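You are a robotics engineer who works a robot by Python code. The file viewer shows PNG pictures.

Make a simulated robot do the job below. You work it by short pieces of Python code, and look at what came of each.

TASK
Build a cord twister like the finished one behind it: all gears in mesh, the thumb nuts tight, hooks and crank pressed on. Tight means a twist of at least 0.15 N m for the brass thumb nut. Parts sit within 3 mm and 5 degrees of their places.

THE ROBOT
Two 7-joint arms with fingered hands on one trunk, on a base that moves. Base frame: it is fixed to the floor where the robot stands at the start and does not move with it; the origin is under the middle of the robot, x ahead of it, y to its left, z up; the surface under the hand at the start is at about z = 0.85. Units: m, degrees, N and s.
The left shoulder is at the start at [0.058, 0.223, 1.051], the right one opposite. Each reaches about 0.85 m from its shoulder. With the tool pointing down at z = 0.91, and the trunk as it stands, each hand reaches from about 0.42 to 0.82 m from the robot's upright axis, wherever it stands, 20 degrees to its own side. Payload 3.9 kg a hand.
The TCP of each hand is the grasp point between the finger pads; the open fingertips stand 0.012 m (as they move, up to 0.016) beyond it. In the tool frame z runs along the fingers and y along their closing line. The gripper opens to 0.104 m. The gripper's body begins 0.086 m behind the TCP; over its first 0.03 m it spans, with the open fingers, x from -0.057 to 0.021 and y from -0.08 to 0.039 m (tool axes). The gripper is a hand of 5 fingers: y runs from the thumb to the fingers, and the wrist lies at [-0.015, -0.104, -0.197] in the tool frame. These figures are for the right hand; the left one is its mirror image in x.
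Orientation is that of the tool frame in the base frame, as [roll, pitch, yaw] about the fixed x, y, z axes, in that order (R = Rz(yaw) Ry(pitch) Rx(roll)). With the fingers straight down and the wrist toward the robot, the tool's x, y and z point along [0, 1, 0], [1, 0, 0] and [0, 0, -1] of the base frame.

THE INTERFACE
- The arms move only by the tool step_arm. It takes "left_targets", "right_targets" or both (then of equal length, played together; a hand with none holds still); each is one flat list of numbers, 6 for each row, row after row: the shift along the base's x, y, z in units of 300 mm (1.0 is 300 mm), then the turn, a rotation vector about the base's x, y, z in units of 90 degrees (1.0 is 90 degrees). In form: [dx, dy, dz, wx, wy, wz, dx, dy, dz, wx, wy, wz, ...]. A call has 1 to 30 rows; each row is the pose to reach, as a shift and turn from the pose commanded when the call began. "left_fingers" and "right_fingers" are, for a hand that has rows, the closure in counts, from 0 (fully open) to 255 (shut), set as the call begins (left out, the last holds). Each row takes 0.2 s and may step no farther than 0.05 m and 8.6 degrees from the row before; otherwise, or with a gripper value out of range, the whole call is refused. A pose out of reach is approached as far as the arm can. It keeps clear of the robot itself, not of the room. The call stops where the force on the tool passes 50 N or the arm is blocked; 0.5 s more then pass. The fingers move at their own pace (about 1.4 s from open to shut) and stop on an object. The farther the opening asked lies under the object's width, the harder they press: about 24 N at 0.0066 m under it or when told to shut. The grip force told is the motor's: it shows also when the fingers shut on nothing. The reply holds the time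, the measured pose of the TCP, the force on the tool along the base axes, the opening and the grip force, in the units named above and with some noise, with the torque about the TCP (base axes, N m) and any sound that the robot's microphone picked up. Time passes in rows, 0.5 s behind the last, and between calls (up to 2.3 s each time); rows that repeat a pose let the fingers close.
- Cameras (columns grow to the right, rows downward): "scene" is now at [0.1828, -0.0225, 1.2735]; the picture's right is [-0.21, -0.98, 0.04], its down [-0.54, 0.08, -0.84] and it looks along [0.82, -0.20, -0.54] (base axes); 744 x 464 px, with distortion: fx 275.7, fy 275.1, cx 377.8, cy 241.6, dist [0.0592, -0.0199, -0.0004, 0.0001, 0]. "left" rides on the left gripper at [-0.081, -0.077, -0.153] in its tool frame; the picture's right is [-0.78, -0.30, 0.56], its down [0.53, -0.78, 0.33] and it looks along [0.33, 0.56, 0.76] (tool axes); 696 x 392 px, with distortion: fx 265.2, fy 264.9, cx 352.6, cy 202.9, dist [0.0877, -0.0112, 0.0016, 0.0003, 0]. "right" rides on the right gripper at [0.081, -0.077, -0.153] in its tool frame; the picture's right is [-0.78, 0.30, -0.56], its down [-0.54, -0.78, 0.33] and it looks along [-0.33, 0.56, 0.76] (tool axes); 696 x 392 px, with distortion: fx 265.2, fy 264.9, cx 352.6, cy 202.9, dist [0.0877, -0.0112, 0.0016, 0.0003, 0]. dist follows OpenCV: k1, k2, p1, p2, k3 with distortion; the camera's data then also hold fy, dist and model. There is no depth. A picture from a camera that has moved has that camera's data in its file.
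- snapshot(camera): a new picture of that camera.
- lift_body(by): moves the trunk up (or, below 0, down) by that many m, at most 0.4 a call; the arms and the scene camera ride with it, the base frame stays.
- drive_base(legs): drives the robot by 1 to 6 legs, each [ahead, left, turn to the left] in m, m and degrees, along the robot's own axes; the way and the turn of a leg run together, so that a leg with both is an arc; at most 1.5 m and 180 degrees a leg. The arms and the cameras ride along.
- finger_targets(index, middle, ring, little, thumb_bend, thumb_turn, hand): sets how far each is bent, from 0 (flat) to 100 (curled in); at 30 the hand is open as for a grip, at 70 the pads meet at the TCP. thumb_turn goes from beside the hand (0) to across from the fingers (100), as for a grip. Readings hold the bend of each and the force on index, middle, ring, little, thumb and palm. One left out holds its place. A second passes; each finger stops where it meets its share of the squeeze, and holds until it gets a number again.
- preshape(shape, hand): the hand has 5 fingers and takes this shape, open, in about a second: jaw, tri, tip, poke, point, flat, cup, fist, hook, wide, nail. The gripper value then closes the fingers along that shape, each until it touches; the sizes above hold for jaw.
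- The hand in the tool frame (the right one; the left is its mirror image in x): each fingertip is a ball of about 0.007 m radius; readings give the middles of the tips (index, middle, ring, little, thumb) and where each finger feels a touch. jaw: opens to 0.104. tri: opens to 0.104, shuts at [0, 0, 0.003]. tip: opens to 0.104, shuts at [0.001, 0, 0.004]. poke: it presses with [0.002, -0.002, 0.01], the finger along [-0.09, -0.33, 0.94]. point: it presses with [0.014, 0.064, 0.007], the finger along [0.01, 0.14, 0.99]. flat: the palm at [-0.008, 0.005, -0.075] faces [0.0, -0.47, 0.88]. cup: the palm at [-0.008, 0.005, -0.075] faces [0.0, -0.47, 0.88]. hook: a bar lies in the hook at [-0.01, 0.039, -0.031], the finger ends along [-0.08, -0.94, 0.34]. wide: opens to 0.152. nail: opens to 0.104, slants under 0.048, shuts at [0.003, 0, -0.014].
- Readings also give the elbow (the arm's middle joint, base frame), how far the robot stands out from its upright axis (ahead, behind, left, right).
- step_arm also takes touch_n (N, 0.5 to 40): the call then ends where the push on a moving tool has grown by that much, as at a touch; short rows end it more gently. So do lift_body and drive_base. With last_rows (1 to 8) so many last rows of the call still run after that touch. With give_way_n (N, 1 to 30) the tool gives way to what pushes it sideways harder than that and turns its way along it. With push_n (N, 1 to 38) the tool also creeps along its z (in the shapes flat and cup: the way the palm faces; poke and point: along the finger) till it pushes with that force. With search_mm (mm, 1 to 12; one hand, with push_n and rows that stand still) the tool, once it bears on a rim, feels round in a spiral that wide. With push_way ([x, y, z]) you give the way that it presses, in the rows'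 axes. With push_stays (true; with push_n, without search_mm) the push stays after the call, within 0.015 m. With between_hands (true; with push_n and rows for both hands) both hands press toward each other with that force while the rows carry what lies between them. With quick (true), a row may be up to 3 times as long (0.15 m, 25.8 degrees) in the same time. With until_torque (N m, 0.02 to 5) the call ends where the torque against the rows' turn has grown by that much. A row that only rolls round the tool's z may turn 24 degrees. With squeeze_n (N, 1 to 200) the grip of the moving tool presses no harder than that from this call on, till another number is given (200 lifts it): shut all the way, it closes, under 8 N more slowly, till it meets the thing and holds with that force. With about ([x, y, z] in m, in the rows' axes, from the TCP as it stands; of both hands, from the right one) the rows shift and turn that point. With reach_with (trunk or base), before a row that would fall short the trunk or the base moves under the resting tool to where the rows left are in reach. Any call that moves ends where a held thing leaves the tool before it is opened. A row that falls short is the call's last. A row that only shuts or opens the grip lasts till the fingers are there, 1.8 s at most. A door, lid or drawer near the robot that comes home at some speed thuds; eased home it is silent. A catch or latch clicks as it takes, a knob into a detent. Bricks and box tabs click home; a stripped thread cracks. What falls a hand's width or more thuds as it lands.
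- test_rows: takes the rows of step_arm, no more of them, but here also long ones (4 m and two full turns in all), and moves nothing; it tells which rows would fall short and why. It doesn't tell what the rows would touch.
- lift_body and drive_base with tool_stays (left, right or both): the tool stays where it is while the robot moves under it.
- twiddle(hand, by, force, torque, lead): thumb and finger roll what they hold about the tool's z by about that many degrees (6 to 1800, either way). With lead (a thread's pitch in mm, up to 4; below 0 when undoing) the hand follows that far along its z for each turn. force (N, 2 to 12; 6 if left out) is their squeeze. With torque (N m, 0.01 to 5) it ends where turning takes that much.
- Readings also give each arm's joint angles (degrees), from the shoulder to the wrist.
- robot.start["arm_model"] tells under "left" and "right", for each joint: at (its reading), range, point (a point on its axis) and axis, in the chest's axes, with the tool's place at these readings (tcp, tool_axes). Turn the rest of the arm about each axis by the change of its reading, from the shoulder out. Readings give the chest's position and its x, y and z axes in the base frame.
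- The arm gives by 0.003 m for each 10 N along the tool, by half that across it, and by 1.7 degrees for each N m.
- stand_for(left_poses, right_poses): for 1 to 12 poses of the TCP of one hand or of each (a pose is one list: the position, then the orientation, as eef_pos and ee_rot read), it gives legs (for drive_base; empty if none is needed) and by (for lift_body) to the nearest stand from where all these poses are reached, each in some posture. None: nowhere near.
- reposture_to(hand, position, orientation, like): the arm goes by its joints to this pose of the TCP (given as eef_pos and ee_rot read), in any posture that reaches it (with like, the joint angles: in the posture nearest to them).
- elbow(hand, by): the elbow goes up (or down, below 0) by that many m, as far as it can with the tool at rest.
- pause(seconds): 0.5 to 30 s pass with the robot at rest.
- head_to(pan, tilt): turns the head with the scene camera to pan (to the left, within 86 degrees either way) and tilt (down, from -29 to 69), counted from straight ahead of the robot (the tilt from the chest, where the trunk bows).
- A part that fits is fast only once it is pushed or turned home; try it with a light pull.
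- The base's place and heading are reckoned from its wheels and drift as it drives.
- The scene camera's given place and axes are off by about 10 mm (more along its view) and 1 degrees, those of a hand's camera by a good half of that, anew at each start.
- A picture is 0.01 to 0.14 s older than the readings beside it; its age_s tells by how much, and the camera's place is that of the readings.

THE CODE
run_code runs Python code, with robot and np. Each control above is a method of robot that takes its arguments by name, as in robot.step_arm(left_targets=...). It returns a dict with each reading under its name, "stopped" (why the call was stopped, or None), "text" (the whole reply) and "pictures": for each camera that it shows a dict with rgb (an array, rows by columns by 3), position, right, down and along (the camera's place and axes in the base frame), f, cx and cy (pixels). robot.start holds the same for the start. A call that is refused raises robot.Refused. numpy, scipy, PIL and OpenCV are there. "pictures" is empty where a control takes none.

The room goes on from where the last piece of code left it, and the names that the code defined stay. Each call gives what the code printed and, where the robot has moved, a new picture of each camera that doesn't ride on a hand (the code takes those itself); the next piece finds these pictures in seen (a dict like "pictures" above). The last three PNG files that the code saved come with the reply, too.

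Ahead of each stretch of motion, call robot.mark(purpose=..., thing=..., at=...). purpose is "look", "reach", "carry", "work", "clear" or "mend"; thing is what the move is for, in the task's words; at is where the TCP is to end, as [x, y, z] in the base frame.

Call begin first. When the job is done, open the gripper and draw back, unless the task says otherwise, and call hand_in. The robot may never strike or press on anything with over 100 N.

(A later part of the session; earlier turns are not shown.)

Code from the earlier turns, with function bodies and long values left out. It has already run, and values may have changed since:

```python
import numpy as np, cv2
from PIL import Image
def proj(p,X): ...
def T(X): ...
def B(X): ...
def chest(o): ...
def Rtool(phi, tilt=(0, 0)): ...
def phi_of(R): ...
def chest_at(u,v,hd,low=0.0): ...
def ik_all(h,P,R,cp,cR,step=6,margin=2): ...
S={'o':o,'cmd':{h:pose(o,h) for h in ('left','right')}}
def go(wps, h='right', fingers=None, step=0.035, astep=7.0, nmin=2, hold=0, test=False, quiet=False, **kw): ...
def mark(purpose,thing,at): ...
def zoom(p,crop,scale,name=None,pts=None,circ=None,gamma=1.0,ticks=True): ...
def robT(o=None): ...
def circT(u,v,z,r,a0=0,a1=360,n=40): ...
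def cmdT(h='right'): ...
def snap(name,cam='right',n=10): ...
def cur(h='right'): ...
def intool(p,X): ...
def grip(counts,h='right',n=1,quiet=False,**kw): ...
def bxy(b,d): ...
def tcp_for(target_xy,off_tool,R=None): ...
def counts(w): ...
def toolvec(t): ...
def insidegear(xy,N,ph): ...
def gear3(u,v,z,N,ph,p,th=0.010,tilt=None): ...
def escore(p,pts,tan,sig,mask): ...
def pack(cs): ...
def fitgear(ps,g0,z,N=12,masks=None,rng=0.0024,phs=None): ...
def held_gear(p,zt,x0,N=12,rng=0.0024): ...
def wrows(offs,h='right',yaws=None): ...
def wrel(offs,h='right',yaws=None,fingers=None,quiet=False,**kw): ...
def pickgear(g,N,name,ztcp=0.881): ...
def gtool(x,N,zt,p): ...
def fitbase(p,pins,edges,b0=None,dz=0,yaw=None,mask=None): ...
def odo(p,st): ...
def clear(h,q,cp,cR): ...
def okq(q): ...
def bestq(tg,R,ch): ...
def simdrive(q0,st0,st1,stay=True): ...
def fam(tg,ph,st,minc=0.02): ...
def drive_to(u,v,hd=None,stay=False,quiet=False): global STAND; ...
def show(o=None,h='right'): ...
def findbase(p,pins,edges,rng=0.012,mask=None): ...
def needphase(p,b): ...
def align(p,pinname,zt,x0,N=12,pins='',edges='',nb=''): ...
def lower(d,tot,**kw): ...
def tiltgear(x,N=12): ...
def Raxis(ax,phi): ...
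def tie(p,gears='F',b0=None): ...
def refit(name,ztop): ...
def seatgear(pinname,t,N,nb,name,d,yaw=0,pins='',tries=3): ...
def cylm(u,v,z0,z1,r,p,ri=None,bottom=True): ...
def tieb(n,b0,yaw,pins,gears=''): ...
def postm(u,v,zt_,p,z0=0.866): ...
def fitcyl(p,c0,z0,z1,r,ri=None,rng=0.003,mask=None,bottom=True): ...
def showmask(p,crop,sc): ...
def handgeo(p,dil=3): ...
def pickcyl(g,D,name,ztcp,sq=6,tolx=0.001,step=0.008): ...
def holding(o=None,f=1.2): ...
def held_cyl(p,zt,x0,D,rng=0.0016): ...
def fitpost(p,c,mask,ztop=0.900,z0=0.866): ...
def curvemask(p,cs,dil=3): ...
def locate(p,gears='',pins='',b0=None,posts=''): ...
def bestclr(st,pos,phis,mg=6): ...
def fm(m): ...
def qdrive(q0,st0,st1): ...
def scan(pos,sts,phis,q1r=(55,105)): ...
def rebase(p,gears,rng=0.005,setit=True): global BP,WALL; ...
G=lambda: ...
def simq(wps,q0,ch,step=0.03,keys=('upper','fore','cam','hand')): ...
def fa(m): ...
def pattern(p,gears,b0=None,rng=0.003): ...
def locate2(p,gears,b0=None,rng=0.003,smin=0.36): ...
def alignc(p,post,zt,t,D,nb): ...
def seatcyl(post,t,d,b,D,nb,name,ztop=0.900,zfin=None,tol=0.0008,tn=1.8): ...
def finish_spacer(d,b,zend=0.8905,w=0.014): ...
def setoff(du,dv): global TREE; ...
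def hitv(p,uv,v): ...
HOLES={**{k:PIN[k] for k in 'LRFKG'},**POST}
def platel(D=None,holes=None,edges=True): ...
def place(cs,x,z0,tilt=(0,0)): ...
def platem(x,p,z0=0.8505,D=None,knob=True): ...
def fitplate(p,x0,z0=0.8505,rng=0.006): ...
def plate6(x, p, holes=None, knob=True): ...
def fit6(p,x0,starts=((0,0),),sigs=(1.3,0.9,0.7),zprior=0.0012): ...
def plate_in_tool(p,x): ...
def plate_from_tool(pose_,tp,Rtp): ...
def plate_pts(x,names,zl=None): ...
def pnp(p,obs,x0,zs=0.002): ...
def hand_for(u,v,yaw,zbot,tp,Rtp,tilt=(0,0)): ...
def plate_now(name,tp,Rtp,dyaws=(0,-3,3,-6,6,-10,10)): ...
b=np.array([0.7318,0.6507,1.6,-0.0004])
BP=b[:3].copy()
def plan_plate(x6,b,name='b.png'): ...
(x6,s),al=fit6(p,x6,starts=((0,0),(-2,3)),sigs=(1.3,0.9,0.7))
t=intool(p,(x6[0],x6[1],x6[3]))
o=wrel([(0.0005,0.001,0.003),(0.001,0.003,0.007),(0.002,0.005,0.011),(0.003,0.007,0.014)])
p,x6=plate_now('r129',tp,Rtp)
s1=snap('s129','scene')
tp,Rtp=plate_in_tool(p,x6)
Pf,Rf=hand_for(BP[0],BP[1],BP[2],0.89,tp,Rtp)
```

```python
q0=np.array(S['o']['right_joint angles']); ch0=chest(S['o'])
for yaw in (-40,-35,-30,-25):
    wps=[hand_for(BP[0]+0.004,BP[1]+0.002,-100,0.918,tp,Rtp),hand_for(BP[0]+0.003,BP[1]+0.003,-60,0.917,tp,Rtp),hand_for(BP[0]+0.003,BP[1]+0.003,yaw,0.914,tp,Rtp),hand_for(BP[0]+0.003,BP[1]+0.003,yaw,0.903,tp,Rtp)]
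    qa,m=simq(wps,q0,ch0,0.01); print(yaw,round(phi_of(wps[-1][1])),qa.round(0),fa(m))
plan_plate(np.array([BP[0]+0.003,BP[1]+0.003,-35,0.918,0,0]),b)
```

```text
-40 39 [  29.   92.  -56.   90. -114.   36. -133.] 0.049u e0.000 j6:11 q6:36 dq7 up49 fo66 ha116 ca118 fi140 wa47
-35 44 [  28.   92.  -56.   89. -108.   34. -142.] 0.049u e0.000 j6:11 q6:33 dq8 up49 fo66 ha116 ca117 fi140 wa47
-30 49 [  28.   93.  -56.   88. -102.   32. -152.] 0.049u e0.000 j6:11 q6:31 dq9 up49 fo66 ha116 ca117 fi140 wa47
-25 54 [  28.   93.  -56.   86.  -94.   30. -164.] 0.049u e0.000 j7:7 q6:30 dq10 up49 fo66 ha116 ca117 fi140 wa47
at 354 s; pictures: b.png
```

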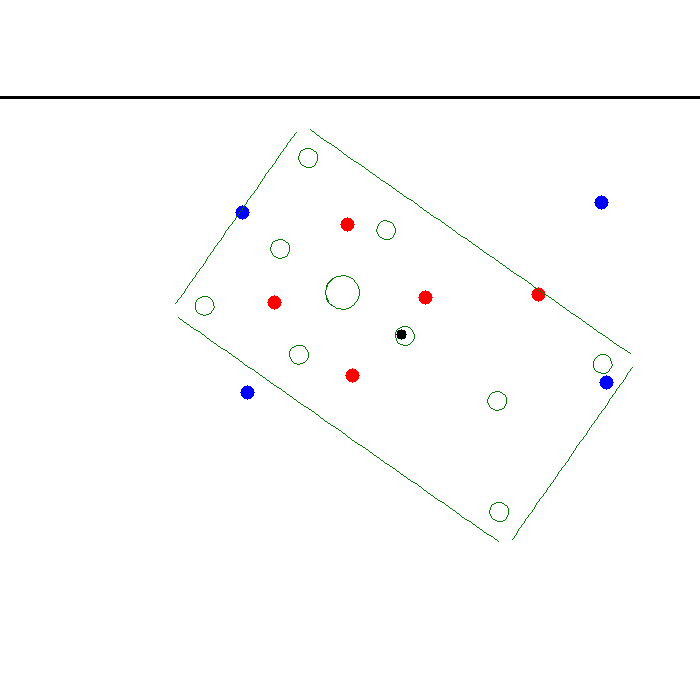

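```python
tgt=(BP[0]+0.001,BP[1]+0.006,-28.5)
wps=[hand_for(BP[0]+0.004,BP[1]+0.001,-100,0.918,tp,Rtp),hand_for(BP[0]+0.003,BP[1]+0.004,-60,0.917,tp,Rtp),hand_for(*tgt,0.913,tp,Rtp)]
o=go(wps,step=0.005,astep=4.5); print(o['right_fingertips'],o.get('right_touch'),o['right_grasp_force'])
p,x6=plate_now('r130',tp,Rtp); print(plate_pts(x6,HOLES,0)[:,2].round(4)); b_,cs,msg=locate2(p,'LFKCRG',smin=0.28); print(b_,msg)
zoom(p,(200,150,460,392),4,'a.png',circ=[proj(p,B(c)) for c in plate6(x6,p)],gamma=0.8); plan_plate(x6,b)
```

```text
pos [0.7323 0.6562 0.9315] read [ 0.1  2.  -0.9] cmd [-0.7  0.3  0.2] phi 50.3 z [-0.061 -0.049] F [ 0.1 -0.9 -1.6] M [ 0.03 -0.04  0.  ] open 0.0073 ff [5.9, 3.9, 0.0, 0.1, 7.6, 0.1]
  q [28, 93, -55, 88, -100, 33, -155] clr 0.074 wall elb [0.558 0.337 1.269] t 359.7
[[0.0086, 0.0097, 0.004], [-0.0086, 0.0107, 0.0028], [-0.0245, -0.0039, -0.066], [-0.0368, -0.0052, -0.07], [-0.0011, -0.0105, 0.0017]] [[0.0048, 0.0052, 0.0049], [-0.0058, 0.006, 0.0024], None, None, [-0.0009, -0.0058, 0.0018]] 10.1
pred [  0.7335   0.6564 -28.6731   0.9276   0.0617   0.0189] fit [  0.7334   0.6566 -27.6878   0.9278  -1.0802   2.1471] 0.187
[0.9125 0.9136 0.9142 0.9119 0.9145 0.9136 0.9109 0.9163 0.9136]
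[ 0.73187735  0.65052063  1.62252268 -0.00063067]  L0.34 F0.46 K0.16 C0.37 R0.29 G0.18 res 0.05
at 360 s; pictures: scene, a.png, b.png
```

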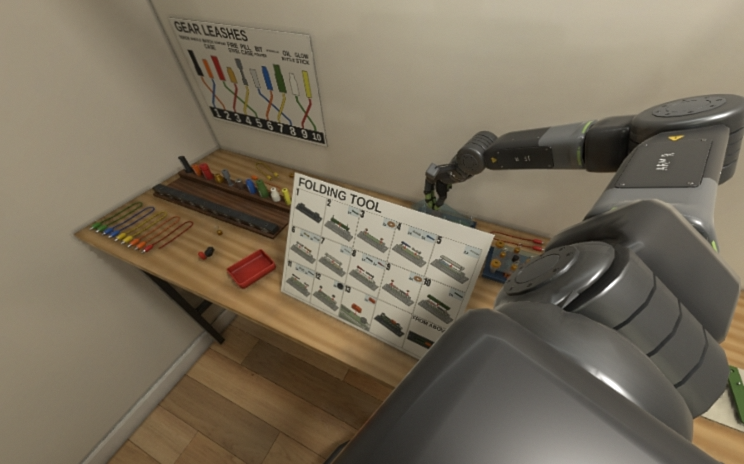

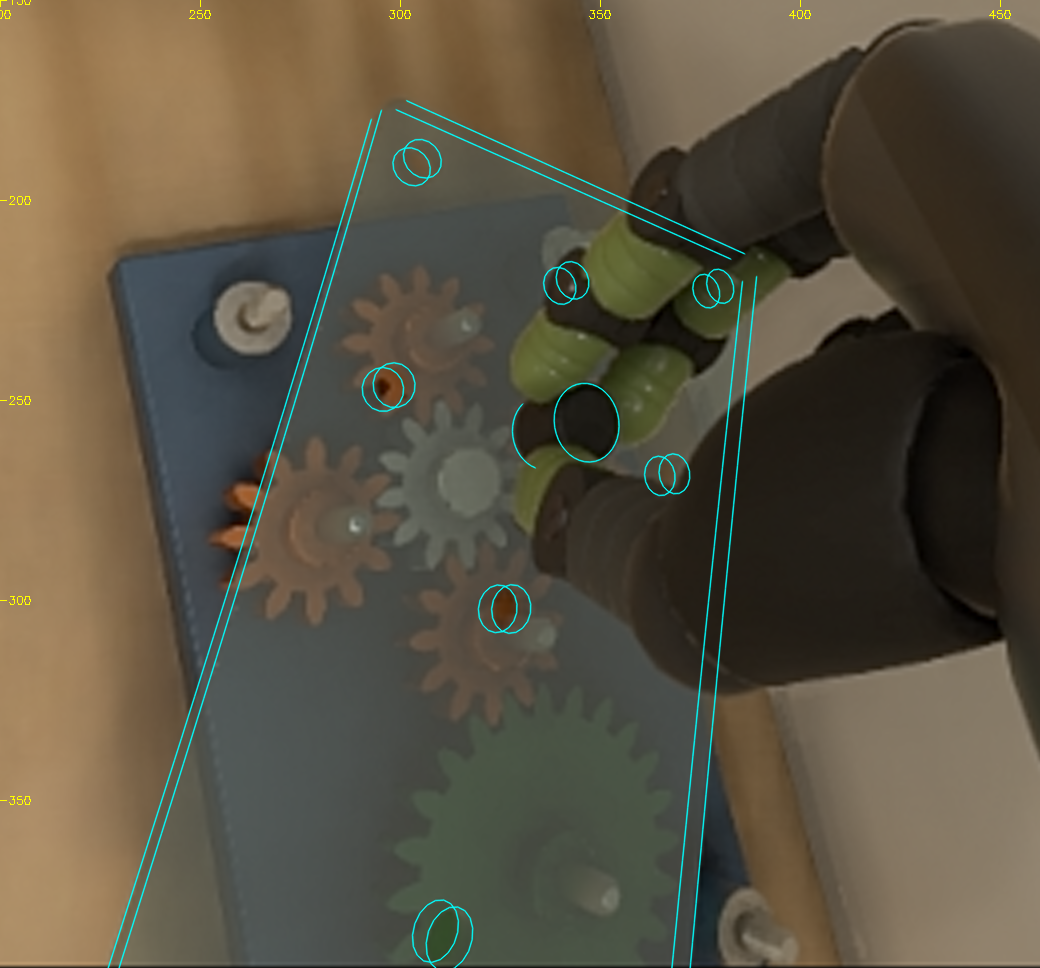

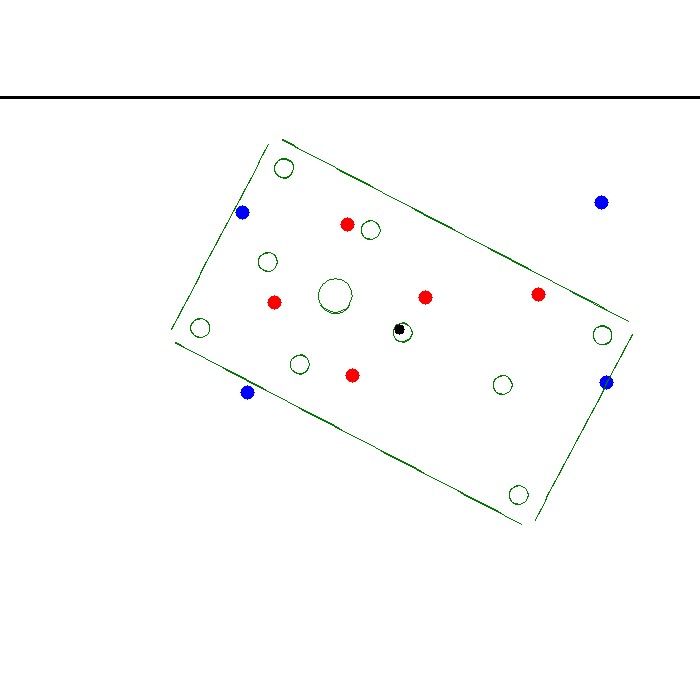

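```python
dz=x6[3]-0.0148-0.9015
o=wrel([(0,0,-dz*a) for a in (0.3,0.55,0.75,0.9,1.0)],touch_n=1.8); zc=cur()[2]
o=grip(counts(0.016),quiet=True)
p=snap('r131'); (x6,s),al=fit6(p,[x6[0],x6[1],x6[2],0.9172,0,0],sigs=(1.3,0.9,0.7)); print(x6.round(4),s,intool(p,(x6[0],x6[1],x6[3])))
phi=17; xy=tcp_for(x6,[-0.0006,0.001,0],Rtool(phi)); e=(cmdT()-cur())*0.5
o=go([((xy[0]+e[0],xy[1]+e[1],0.9225),35),((xy[0]+e[0],xy[1]+e[1],0.9203),phi)],step=0.005,astep=6,touch_n=3)
p=snap('r132'); (x6,s),al=fit6(p,x6,sigs=(1.3,0.9,0.7)); t=intool(p,(x6[0],x6[1],x6[3])); print(x6.round(4),s,t)
zoom(p,(200,150,460,392),4,'a.png',circ=[proj(p,B(c)) for c in plate6(x6,p)],gamma=0.8)
```

```text
pos [0.7312 0.6549 0.921 ] read [ 0.9  2.1 -0.2] cmd [ 0.3  0.7 -0.1] phi 50.2 z [-0.061 -0.049] F [ 0.  -0.4 -0.3] M [ 0.   -0.05  0.  ] open 0.0075 ff [6.3, 4.7, 0.0, 0.0, 8.0, 0.0]
  q [27, 92, -55, 88, -101, 31, -154] clr 0.075 wall elb [0.558 0.338 1.265] t 362.2
  STOPPED: stopped in row 5 (right hand): the force on the tool changed by as much as was asked; the commanded pose now l
[  0.7316   0.6548 -28.3277   0.9181   3.001   -6.3709] 0.22377050199766524 [0.00015806 0.00048765 0.00292806]
pos [0.7302 0.6555 0.9215] read [ 0.2  0.4 -0.1] cmd [ 0.2  0.1 -1.2] phi 17.2 z [-0.001 -0.002] F [ 0.3 -0.   0.1] M [-0.03  0.02 -0.03] open 0.0169 ff [0.0, 0.0, 0.0, 0.0, 0.0, 0.0]
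  q [29, 89, -54, 97, -136, 53, -97] clr 0.087 fore elb [0.56  0.347 1.249] t 365.7
[  0.7329   0.6545 -28.711    0.9181   0.1503   0.5438] 0.22707836186505828 [-0.00173631  0.00228316  0.00340764]
at 366 s; pictures: scene, a.png
```

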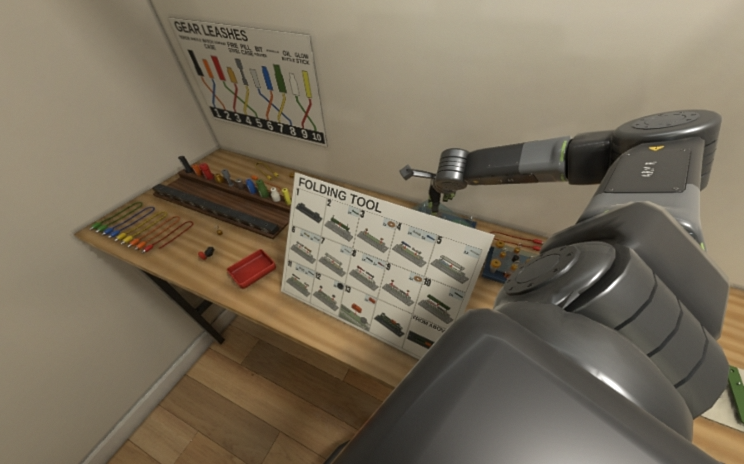

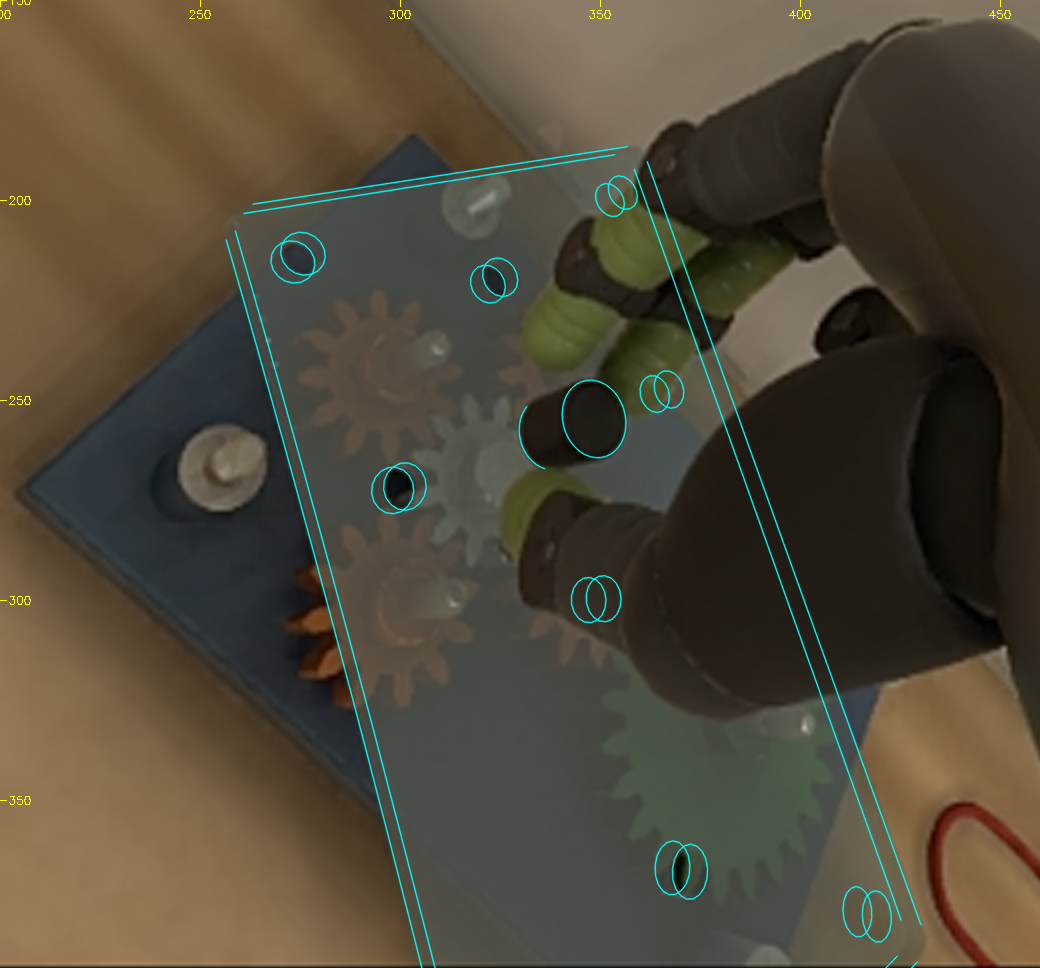

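```python
dd=toolvec([-0.0007,0.0008,0]); dd[2]=-0.0005
o=wrel([dd,dd],fingers=252,squeeze_n=10,quiet=True); o=grip(252,squeeze_n=10,n=2); print(o['right_fingertips'],o.get('right_touch'),o['right_grasp_force'])
p=snap('r133'); tp,Rtp=plate_in_tool(p,x6); (x6,s),al=fit6(p,x6,starts=((0,0),),sigs=(1.6,1.2,0.9,0.7)); t=intool(p,(x6[0],x6[1],x6[3])); print(x6.round(4),s,t)
zoom(p,(200,150,460,392),4,'a.png',circ=[proj(p,B(c)) for c in plate6(x6,p)],gamma=0.8)
```

```text
pos [0.7304 0.6543 0.9194] read [0.5 1.5 0.6] cmd [1.  0.9 0.4] phi 17.3 z [-0.002 -0.003] F [ 0.3 -0.7  0.6] M [-0.01 -0.02  0.01] open 0.0064 ff [4.9, 5.0, 0.0, 0.0, 8.6, 0.1]
  q [28, 89, -54, 97, -136, 52, -97] clr 0.087 fore elb [0.56  0.347 1.249] t 367.6
[[0.0091, 0.0094, 0.0041], [-0.0087, 0.0087, 0.0037], [-0.0247, -0.0057, -0.0636], [-0.0369, -0.0056, -0.0704], [-0.0001, -0.0106, 0.0027]] [[0.0048, 0.0051, 0.0041], [-0.005, 0.0058, 0.0058], None, None, [0.0014, -0.0063, 0.003]] 10.1
[  0.7321   0.6539 -29.7154   0.9164   2.1558   1.1878] 0.21162844025173977 [-0.00093686  0.00147684  0.00296475]
at 368 s; pictures: scene, a.png
```

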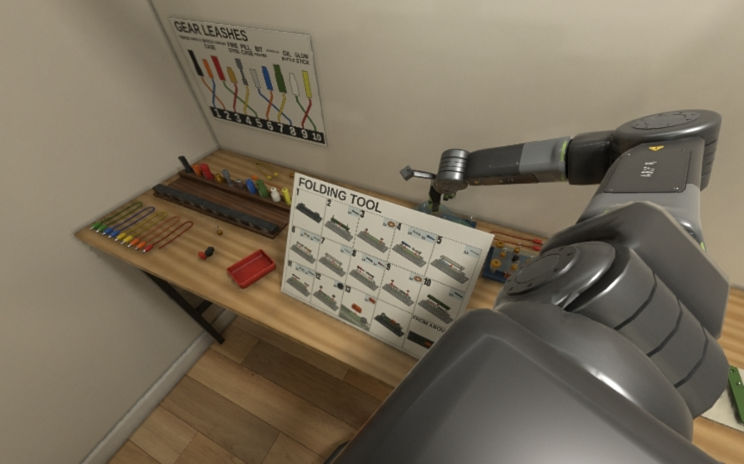

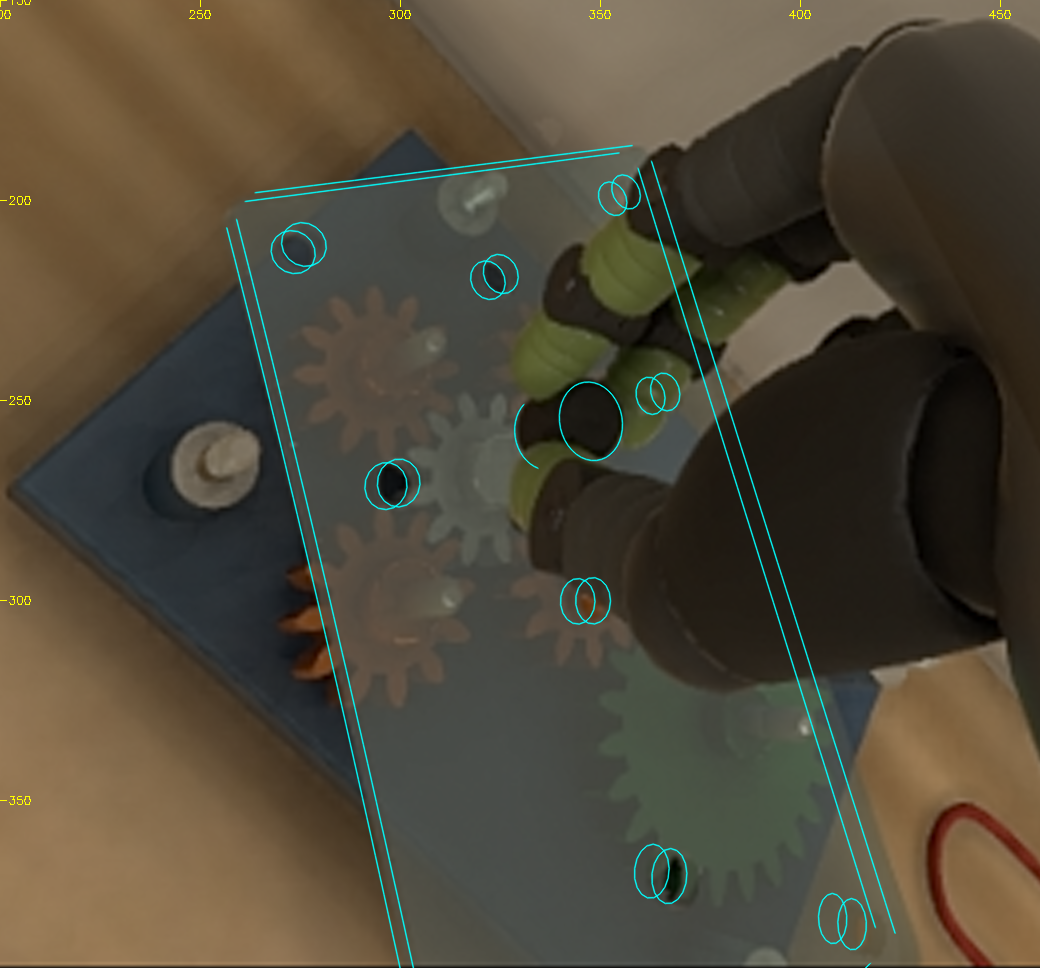

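```python
def fit6m(p,x0,dts=((0,0),(-1,0),(1,0),(-2,0),(0,1.5),(0,-1.5)),dys=(0,)):
    r=[fit6(p,np.array(x0)+[0,0,dy,0,a,b_],sigs=(0.9,0.7))[0] for a,b_ in dts for dy in dys]; r.sort(key=lambda r:-r[1])
    for x,s in r[:2]: print('   ',x.round(4),round(s,4))
    return r[0]
x6,s=fit6m(p,[0.7321,0.6539,-29.5,0.9165,0,0.5]); tp,Rtp=plate_in_tool(p,x6); print(tp)
zoom(p,(200,150,460,392),4,'b.png',circ=[proj(p,B(c)) for c in plate6(x6,p)],gamma=0.8)
mark('carry','top plate',hand_for(BP[0],BP[1],BP[2],0.886,tp,Rtp)[0])
wps=[hand_for(x6[0],x6[1],x6[2],0.909,tp,Rtp),hand_for(BP[0],BP[1]+0.002,-12,0.911,tp,Rtp),hand_for(BP[0],BP[1],BP[2],0.909,tp,Rtp)]
qa,m=simq(wps+[hand_for(BP[0],BP[1],BP[2],0.886,tp,Rtp)],S['o']['right_joint angles'],chest(S['o']),0.01); print(qa.round(0),fa(m))
o=go(wps,step=0.003,astep=3.5); print(o['right_fingertips'],o.get('right_touch'),o['right_grasp_force'])
p=snap('r134'); x0=plate_from_tool(p['pose'],tp,Rtp); print(x0.round(4)); x6,s=fit6m(p,x0); b_,cs,msg=locate2(p,'LFKCRG',smin=0.28); print(b_,msg)
zoom(p,(200,150,460,392),4,'a.png',circ=[proj(p,B(c)) for c in plate6(x6,p)],gamma=0.8)
```

```text
[  0.7322   0.6543 -30.0073   0.9173  -0.0263   0.4707] 0.2243
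    [  0.7322   0.6542 -29.9872   0.917   -0.0059   0.3102] 0.2242
[-0.00053259  0.0016471   0.00212792]
[  24.   93.  -58.   91. -117.   23. -137.] 0.088f e0.000 j5:28 q6:23 dq8 up128 fo88 ha107 ca104 fi146 wa92
pos [0.7303 0.6491 0.9263] read [-0.2  2.4 -0.7] cmd [-0.   0.7 -0.4] phi 49.0 z [ 0.006 -0.002] F [-0.1 -0.8 -0.1] M [0.   0.   0.01] open 0.0059 ff [5.8, 5.4, 0.0, 0.1, 8.2, 0.0]
  q [24, 96, -56, 93, -113, 25, -140] clr 0.091 wall elb [0.555 0.331 1.283] t 370.8
[[0.0091, 0.0094, 0.0041], [-0.0087, 0.0087, 0.0037], [-0.0254, -0.0039, -0.0653], [-0.0369, -0.0056, -0.0704], [-0.0001, -0.0106, 0.0027]] [[0.0059, 0.007, 0.0055], [-0.0049, 0.0065, 0.0041], None, None, [-0.0001, -0.0052, 0.0031]] 10.0
[0.7318 0.65   1.7131 0.9241 0.0497 0.1171]
    [0.7321 0.6499 2.8683 0.9236 1.8589 0.5444] 0.1979
    [0.7321 0.6498 2.8761 0.9237 1.8739 0.5641] 0.1979
[ 0.732123    0.65033998  1.60721662 -0.00018381]  L0.29 F0.54 K0.15 C0.34 R0.23 G0.18 res 0.06
at 371 s; pictures: scene, b.png, a.png
```

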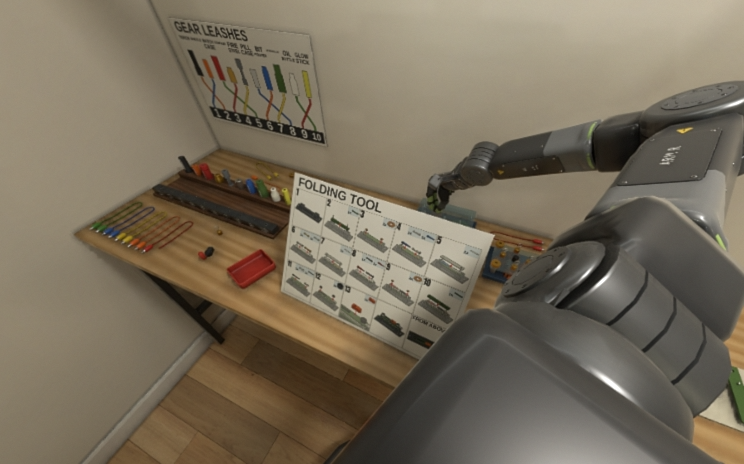

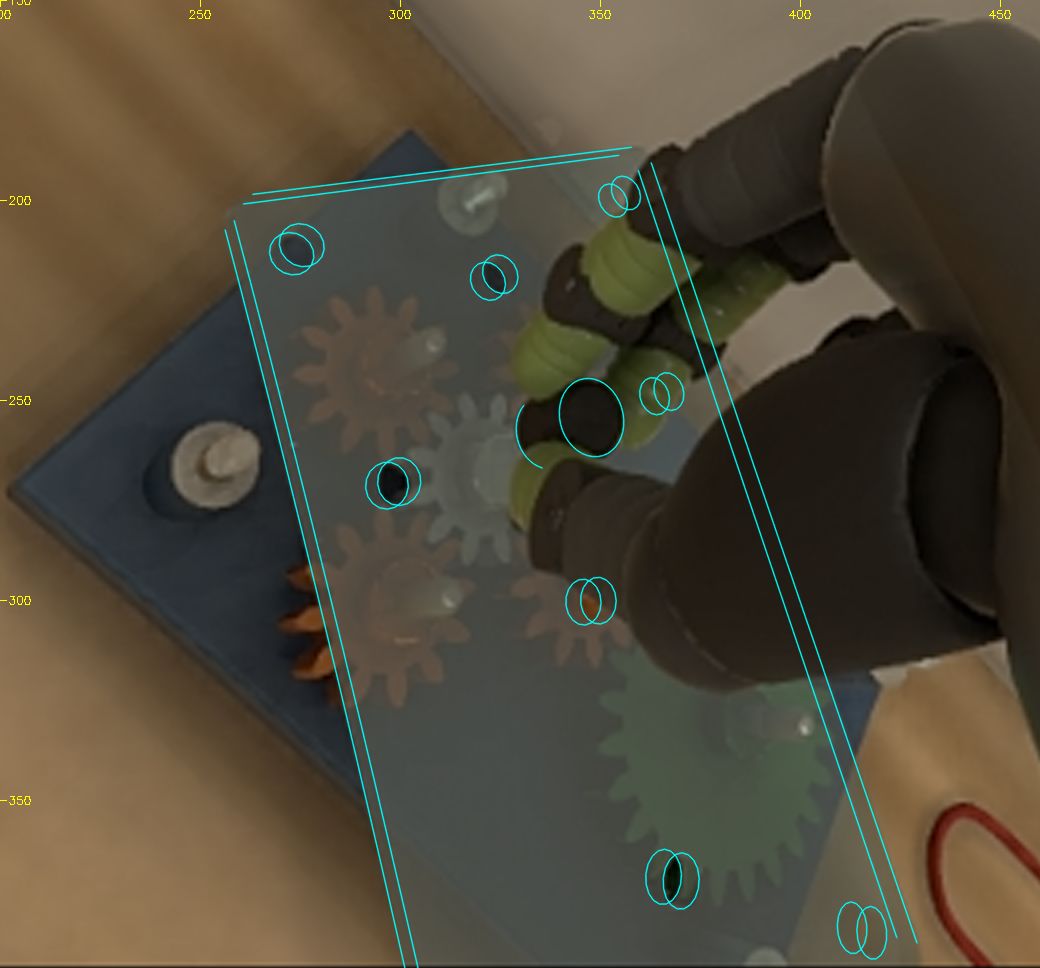

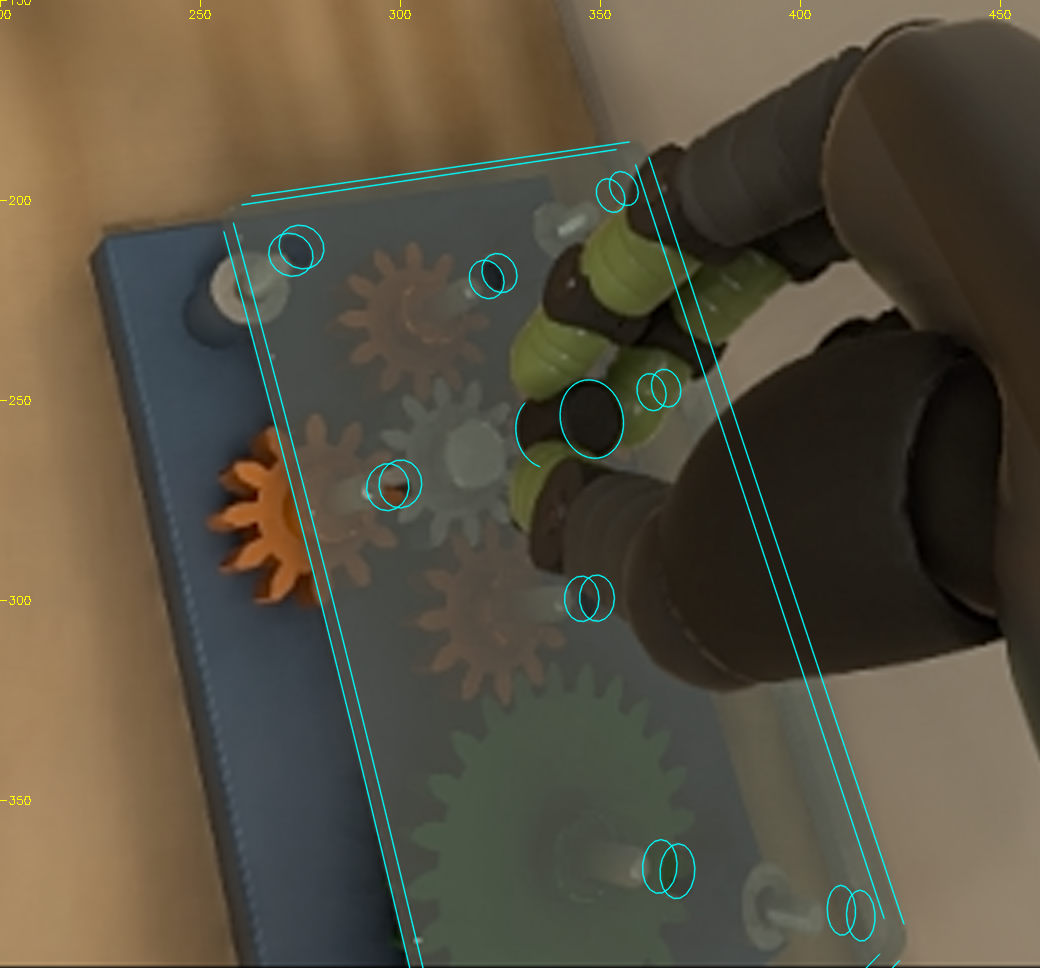

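```python
def holes_err(x6,b):
    X=plate_pts(x6,HOLES,0); return {k:((bxy(b,HOLES[k])-X[i,:2])*1e3).round(1).tolist()+[round(float(X[i,2]-b[3]),4)] for i,k in enumerate(HOLES)}
def plate_rel(x6,p,u,v,yaw,zbot,tilt=(0,0),fe=0.5):
    tp,Rtp=plate_in_tool(p,x6); P,R=hand_for(u,v,yaw,zbot,tp,Rtp,tilt); Pm,Rm=p['pose']; Pc,Rc=S['cmd']['right']
    return P+fe*T(Pc-Pm), R@Rm.T@Rc if fe>0 else R
print(holes_err(x6,b_)); BP=b_[:3].copy(); b=b_.copy()
tp,Rtp=plate_in_tool(p,x6)
o=go([plate_rel(x6,p,b[0],b[1],b[2],0.9045,(0.3,0))],step=0.002,astep=1.0,touch_n=2.5)
p=snap('r135'); x0=plate_from_tool(p['pose'],tp,Rtp); print(x0.round(4)); x6,s=fit6m(p,x0,dts=((0,0),(1,0),(-1,0))); b_,cs,msg=locate2(p,'LFKCRG',smin=0.28); print(b_,msg); print(holes_err(x6,b_))
tips=[circT(*bxy(b_,HOLES[k]),0.9+b_[3],0.003,n=16) for k in HOLES]
zoom(p,(240,170,440,392),5,'a.png',circ=[proj(p,B(c)) for c in plate6(x6,p)+tips],gamma=0.8); zoom(p,(240,170,440,392),5,'b.png',gamma=0.8)
```

```text
{'L': [0.8, 0.0, 0.91], 'R': [-0.5, -0.0, 0.908], 'F': [0.1, 0.7, 0.9093], 'K': [0.2, -0.7, 0.9087], 'G': [-1.5, -0.1, 0.9065], 'FL': [1.0, 0.8, 0.9107], 'KL': [1.1, -0.8, 0.91], 'FR': [-2.1, 0.7, 0.906], 'KR': [-2.0, -0.9, 0.9054]}
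pos [0.7303 0.6493 0.9223] read [ 0.9  1.7 -0.7] cmd [-0.   0.7 -0.5] phi 48.1 z [ 0.013 -0.03 ] F [ 0.2 -0.2 -0.7] M [ 0.01 -0.01 -0.02] open 0.0058 ff [6.0, 5.5, 0.1, 0.1, 8.1, 0.0]
  q [24, 95, -55, 93, -116, 28, -138] clr 0.094 wall elb [0.556 0.333 1.278] t 371.9
[0.7321 0.65   2.0189 0.9196 0.241  0.1676]
    [0.7319 0.6494 3.9594 0.9191 3.6253 0.8202] 0.2029
    [0.7318 0.6494 3.9532 0.9191 3.6633 0.678 ] 0.2028
[ 0.73202002  0.65015567  1.59102092 -0.00042569]  L0.29 F0.53 K0.14 C0.34 R0.22 G0.19 res 0.07
{'L': [1.7, -0.1, 0.9067], 'R': [-0.8, -0.3, 0.9028], 'F': [0.4, 1.1, 0.9052], 'K': [0.5, -1.5, 0.9043], 'G': [-2.7, -0.5, 0.9], 'FL': [2.1, 1.5, 0.9079], 'KL': [2.2, -1.5, 0.9069], 'FR': [-3.8, 0.9, 0.8988], 'KR': [-3.6, -2.1, 0.8978]}
at 372 s; pictures: scene, a.png, b.png
```

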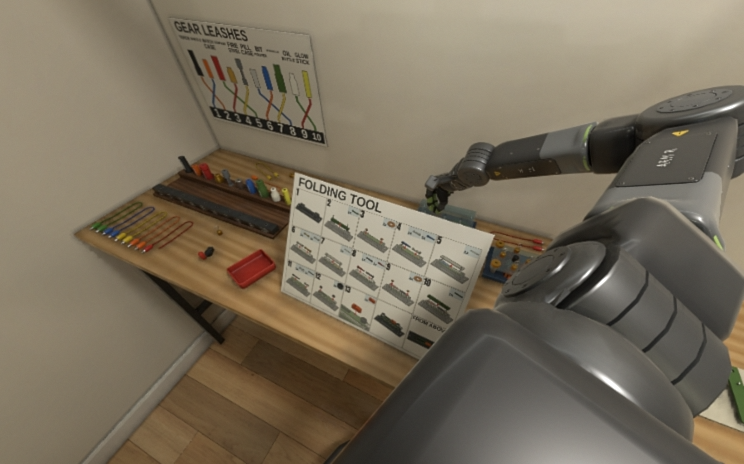

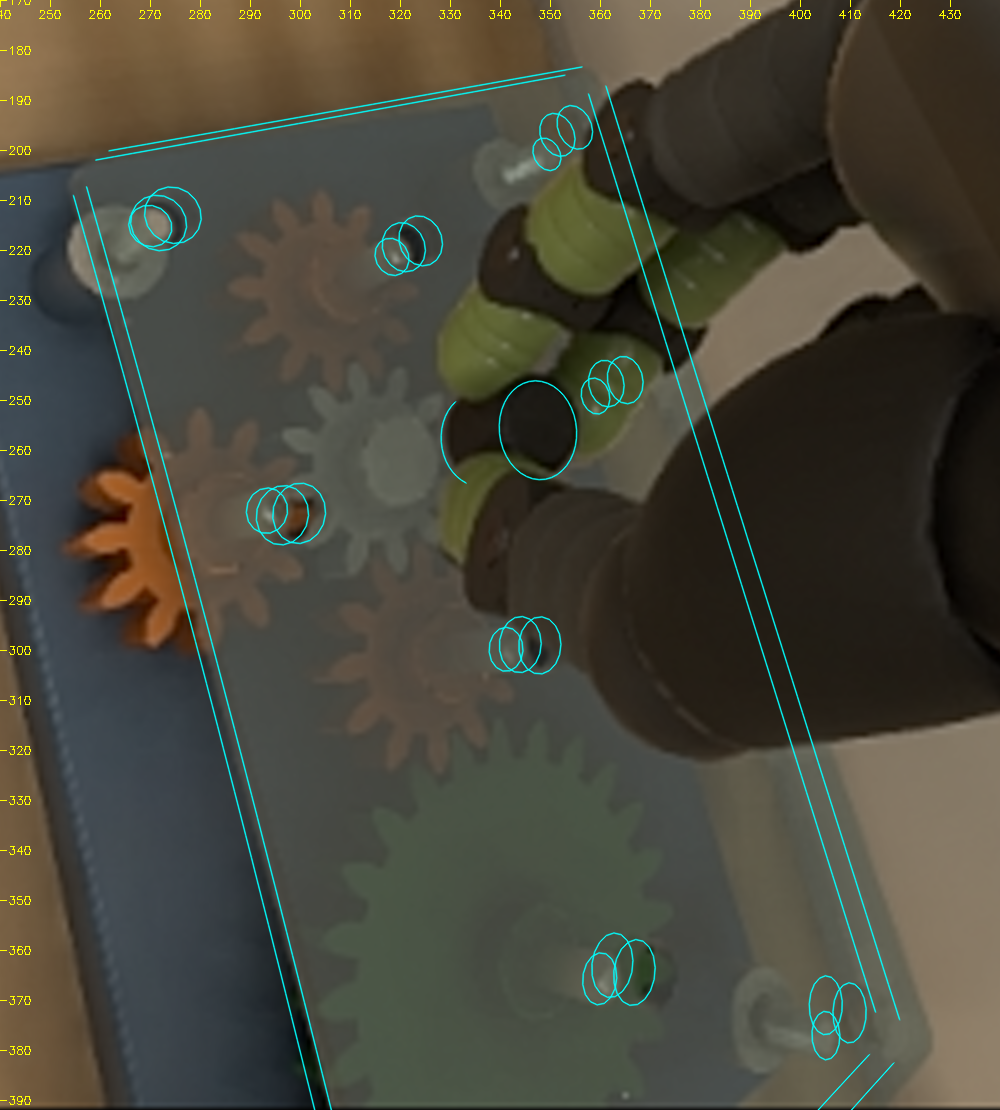

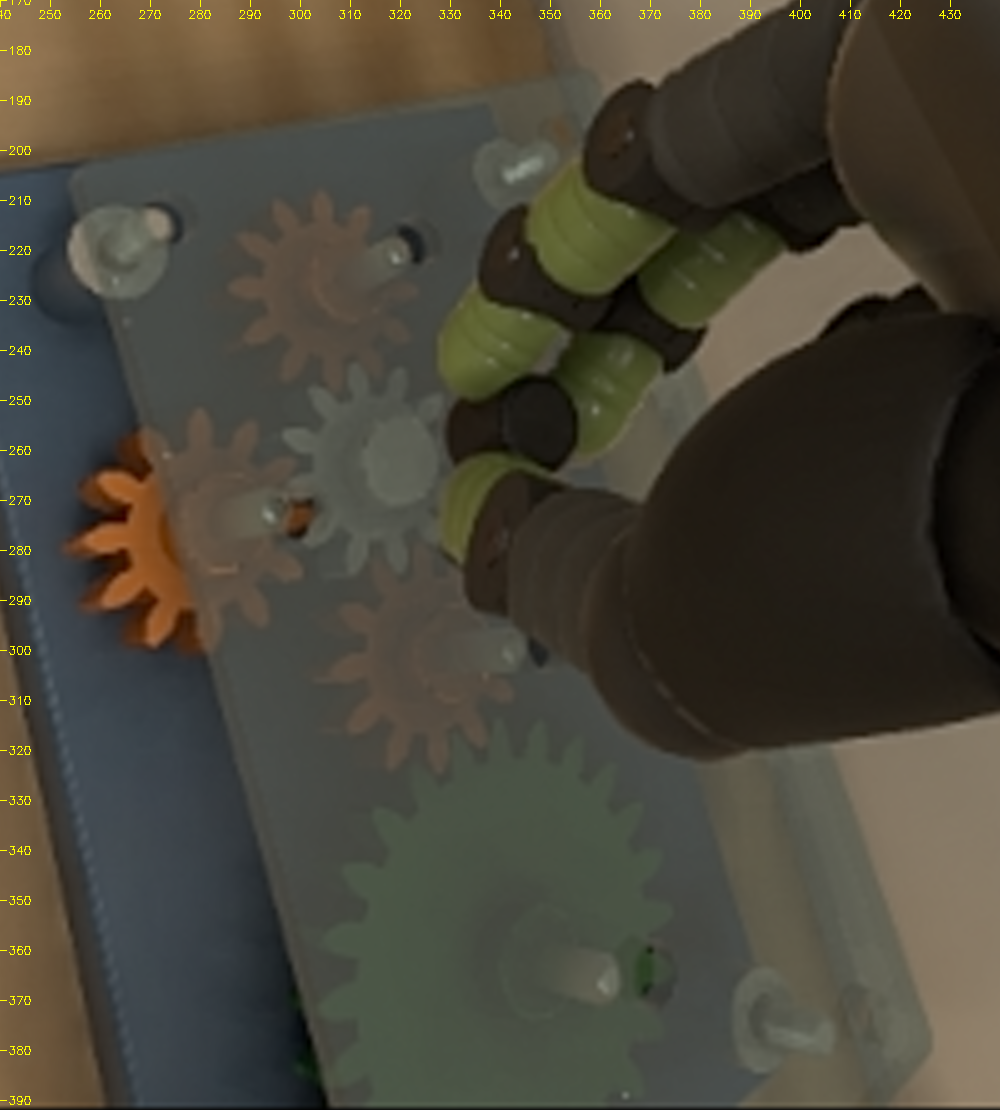

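```python
obs=dict(FL=(272,214.5),KL=(352,196),L=(321.5,219),F=(298.5,273.5),G=(370,364.3),KR=(413,372.7))
x1,res=pnp(p,obs,x0,0.001); print(x1.round(4),res)
(x6,s),al=fit6(p,x1,sigs=(0.7,)); print(x6.round(4),s); print(holes_err(x1,b_)); print(holes_err(x6,b_))
def holeview(p,x6,b,keys,name='a.png',half=13,sc=12):
    ims=[];ims2=[]
    for k in keys:
        c=proj(p,B(plate_pts(x6,[k])[0]))[0]; x,y=int(c[0]),min(int(c[1]),391-half); crop=(x-half,y-half,x+half,y+half)
        cs=plate6(x6,p,holes=[k],knob=False)[:2]+[circT(*bxy(b,HOLES[k]),0.9+b[3],0.003,n=16)]
        a=zoom(p,crop,sc,gamma=1.0,ticks=False).astype(float); lo,hi=np.percentile(a,1),np.percentile(a,99.5); ims2.append(np.clip((a-lo)/(hi-lo)*255,0,255).astype(np.uint8))
        ims.append(zoom(p,crop,sc,circ=[proj(p,B(c)) for c in cs],gamma=0.7))
    Image.fromarray(np.vstack([np.hstack(ims),np.hstack(ims2)])).save(name)
holeview(p,x6,b_,['FL','L','F','G','KR'])
```

```text
[0.7315 0.6499 4.5758 0.9206 1.1416 1.1786] [-0.1  0.1 -0.2  0.1  0.2 -0.1  0.3 -0.2 -0.6  0.4  0.4 -0.3]
[0.7321 0.65   4.1164 0.9199 1.2326 0.5689] 0.2061633600593925
{'L': [2.4, 0.1, 0.9068], 'R': [-0.7, -0.1, 0.9056], 'F': [0.8, 1.6, 0.9068], 'K': [0.9, -1.6, 0.9056], 'G': [-3.1, -0.2, 0.9047], 'FL': [2.9, 2.0, 0.9078], 'KL': [3.1, -1.7, 0.9063], 'FR': [-4.5, 1.6, 0.9049], 'KR': [-4.3, -2.2, 0.9034]}
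{'L': [1.4, -0.1, 0.9062], 'R': [-1.3, -0.2, 0.9049], 'F': [-0.0, 1.2, 0.9058], 'K': [0.1, -1.5, 0.9052], 'G': [-3.3, -0.3, 0.9039], 'FL': [1.8, 1.5, 0.9068], 'KL': [2.0, -1.7, 0.9061], 'FR': [-4.5, 1.2, 0.9037], 'KR': [-4.3, -2.0, 0.903]}
at 372 s; pictures: a.png
```

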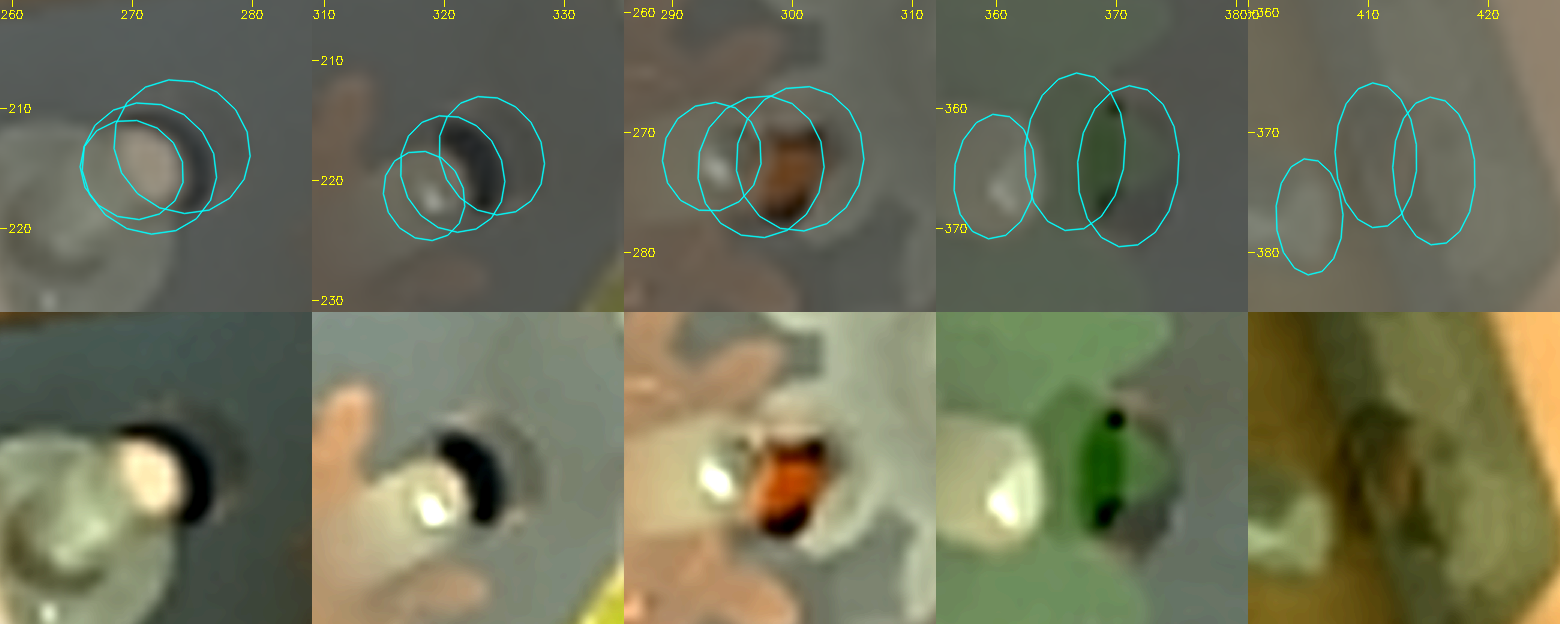

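```python
tp,Rtp=plate_in_tool(p,x6); b=b_.copy()
o=wrel([(0,0,0),(0,-0.0001,-0.0003),(0,-0.0002,-0.0006)],yaws=[-1,-2,-2.8],touch_n=2.5)
p=snap('r136'); x0=plate_from_tool(p['pose'],tp,Rtp); print(x0.round(4))
r=[fit6(p,x0+[0,0,dy,0,0,0],sigs=(0.7,))[0] for dy in (-1,0,1,2)]; r.sort(key=lambda r:-r[1]); [print(x.round(4),round(s,4)) for x,s in r]; x6=r[0][0]
b_,cs,msg=locate2(p,'LFKCRG',smin=0.28); print(b_,msg); print(holes_err(x6,b_)); holeview(p,x6,b_,['FL','L','F','G','KR'])
```

```text
pos [0.7303 0.6494 0.9206] read [ 0.6  0.8 -1. ] cmd [-0.   0.4  0.6] phi 45.1 z [ 0.017 -0.033] F [-0.7  0.4 -0.6] M [-0.02  0.05  0.03] open 0.0058 ff [5.9, 5.5, 0.1, 0.0, 8.1, 0.1]
  q [24, 94, -55, 94, -121, 30, -131] clr 0.099 wall elb [0.556 0.334 1.275] t 373.0
[0.7321 0.65   1.0359 0.9183 1.0927 0.2773]
[0.7324 0.6498 1.306  0.9175 2.2313 1.6246] 0.2067
[0.7324 0.6498 1.6734 0.9174 2.7651 1.3317] 0.2058
[0.7322 0.6499 1.0277 0.9178 1.331  1.3143] 0.2057
[0.7316 0.6498 0.4151 0.9179 1.8059 0.1217] 0.1989
[ 0.73159519  0.65048197  1.59718281 -0.00019401]  L0.28 F0.52 K0.15 C0.32 R0.22 G0.18 res 0.04
{'L': [-0.5, 0.1, 0.9041], 'R': [-0.2, 0.1, 0.9018], 'F': [-0.3, -0.0, 0.9038], 'K': [-0.3, 0.2, 0.9021], 'G': [0.1, 0.0, 0.9], 'FL': [-0.6, -0.0, 0.9056], 'KL': [-0.6, 0.3, 0.9035], 'FR': [0.2, -0.1, 0.9], 'KR': [0.3, 0.2, 0.8979]}
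at 373 s; pictures: scene, a.png
```

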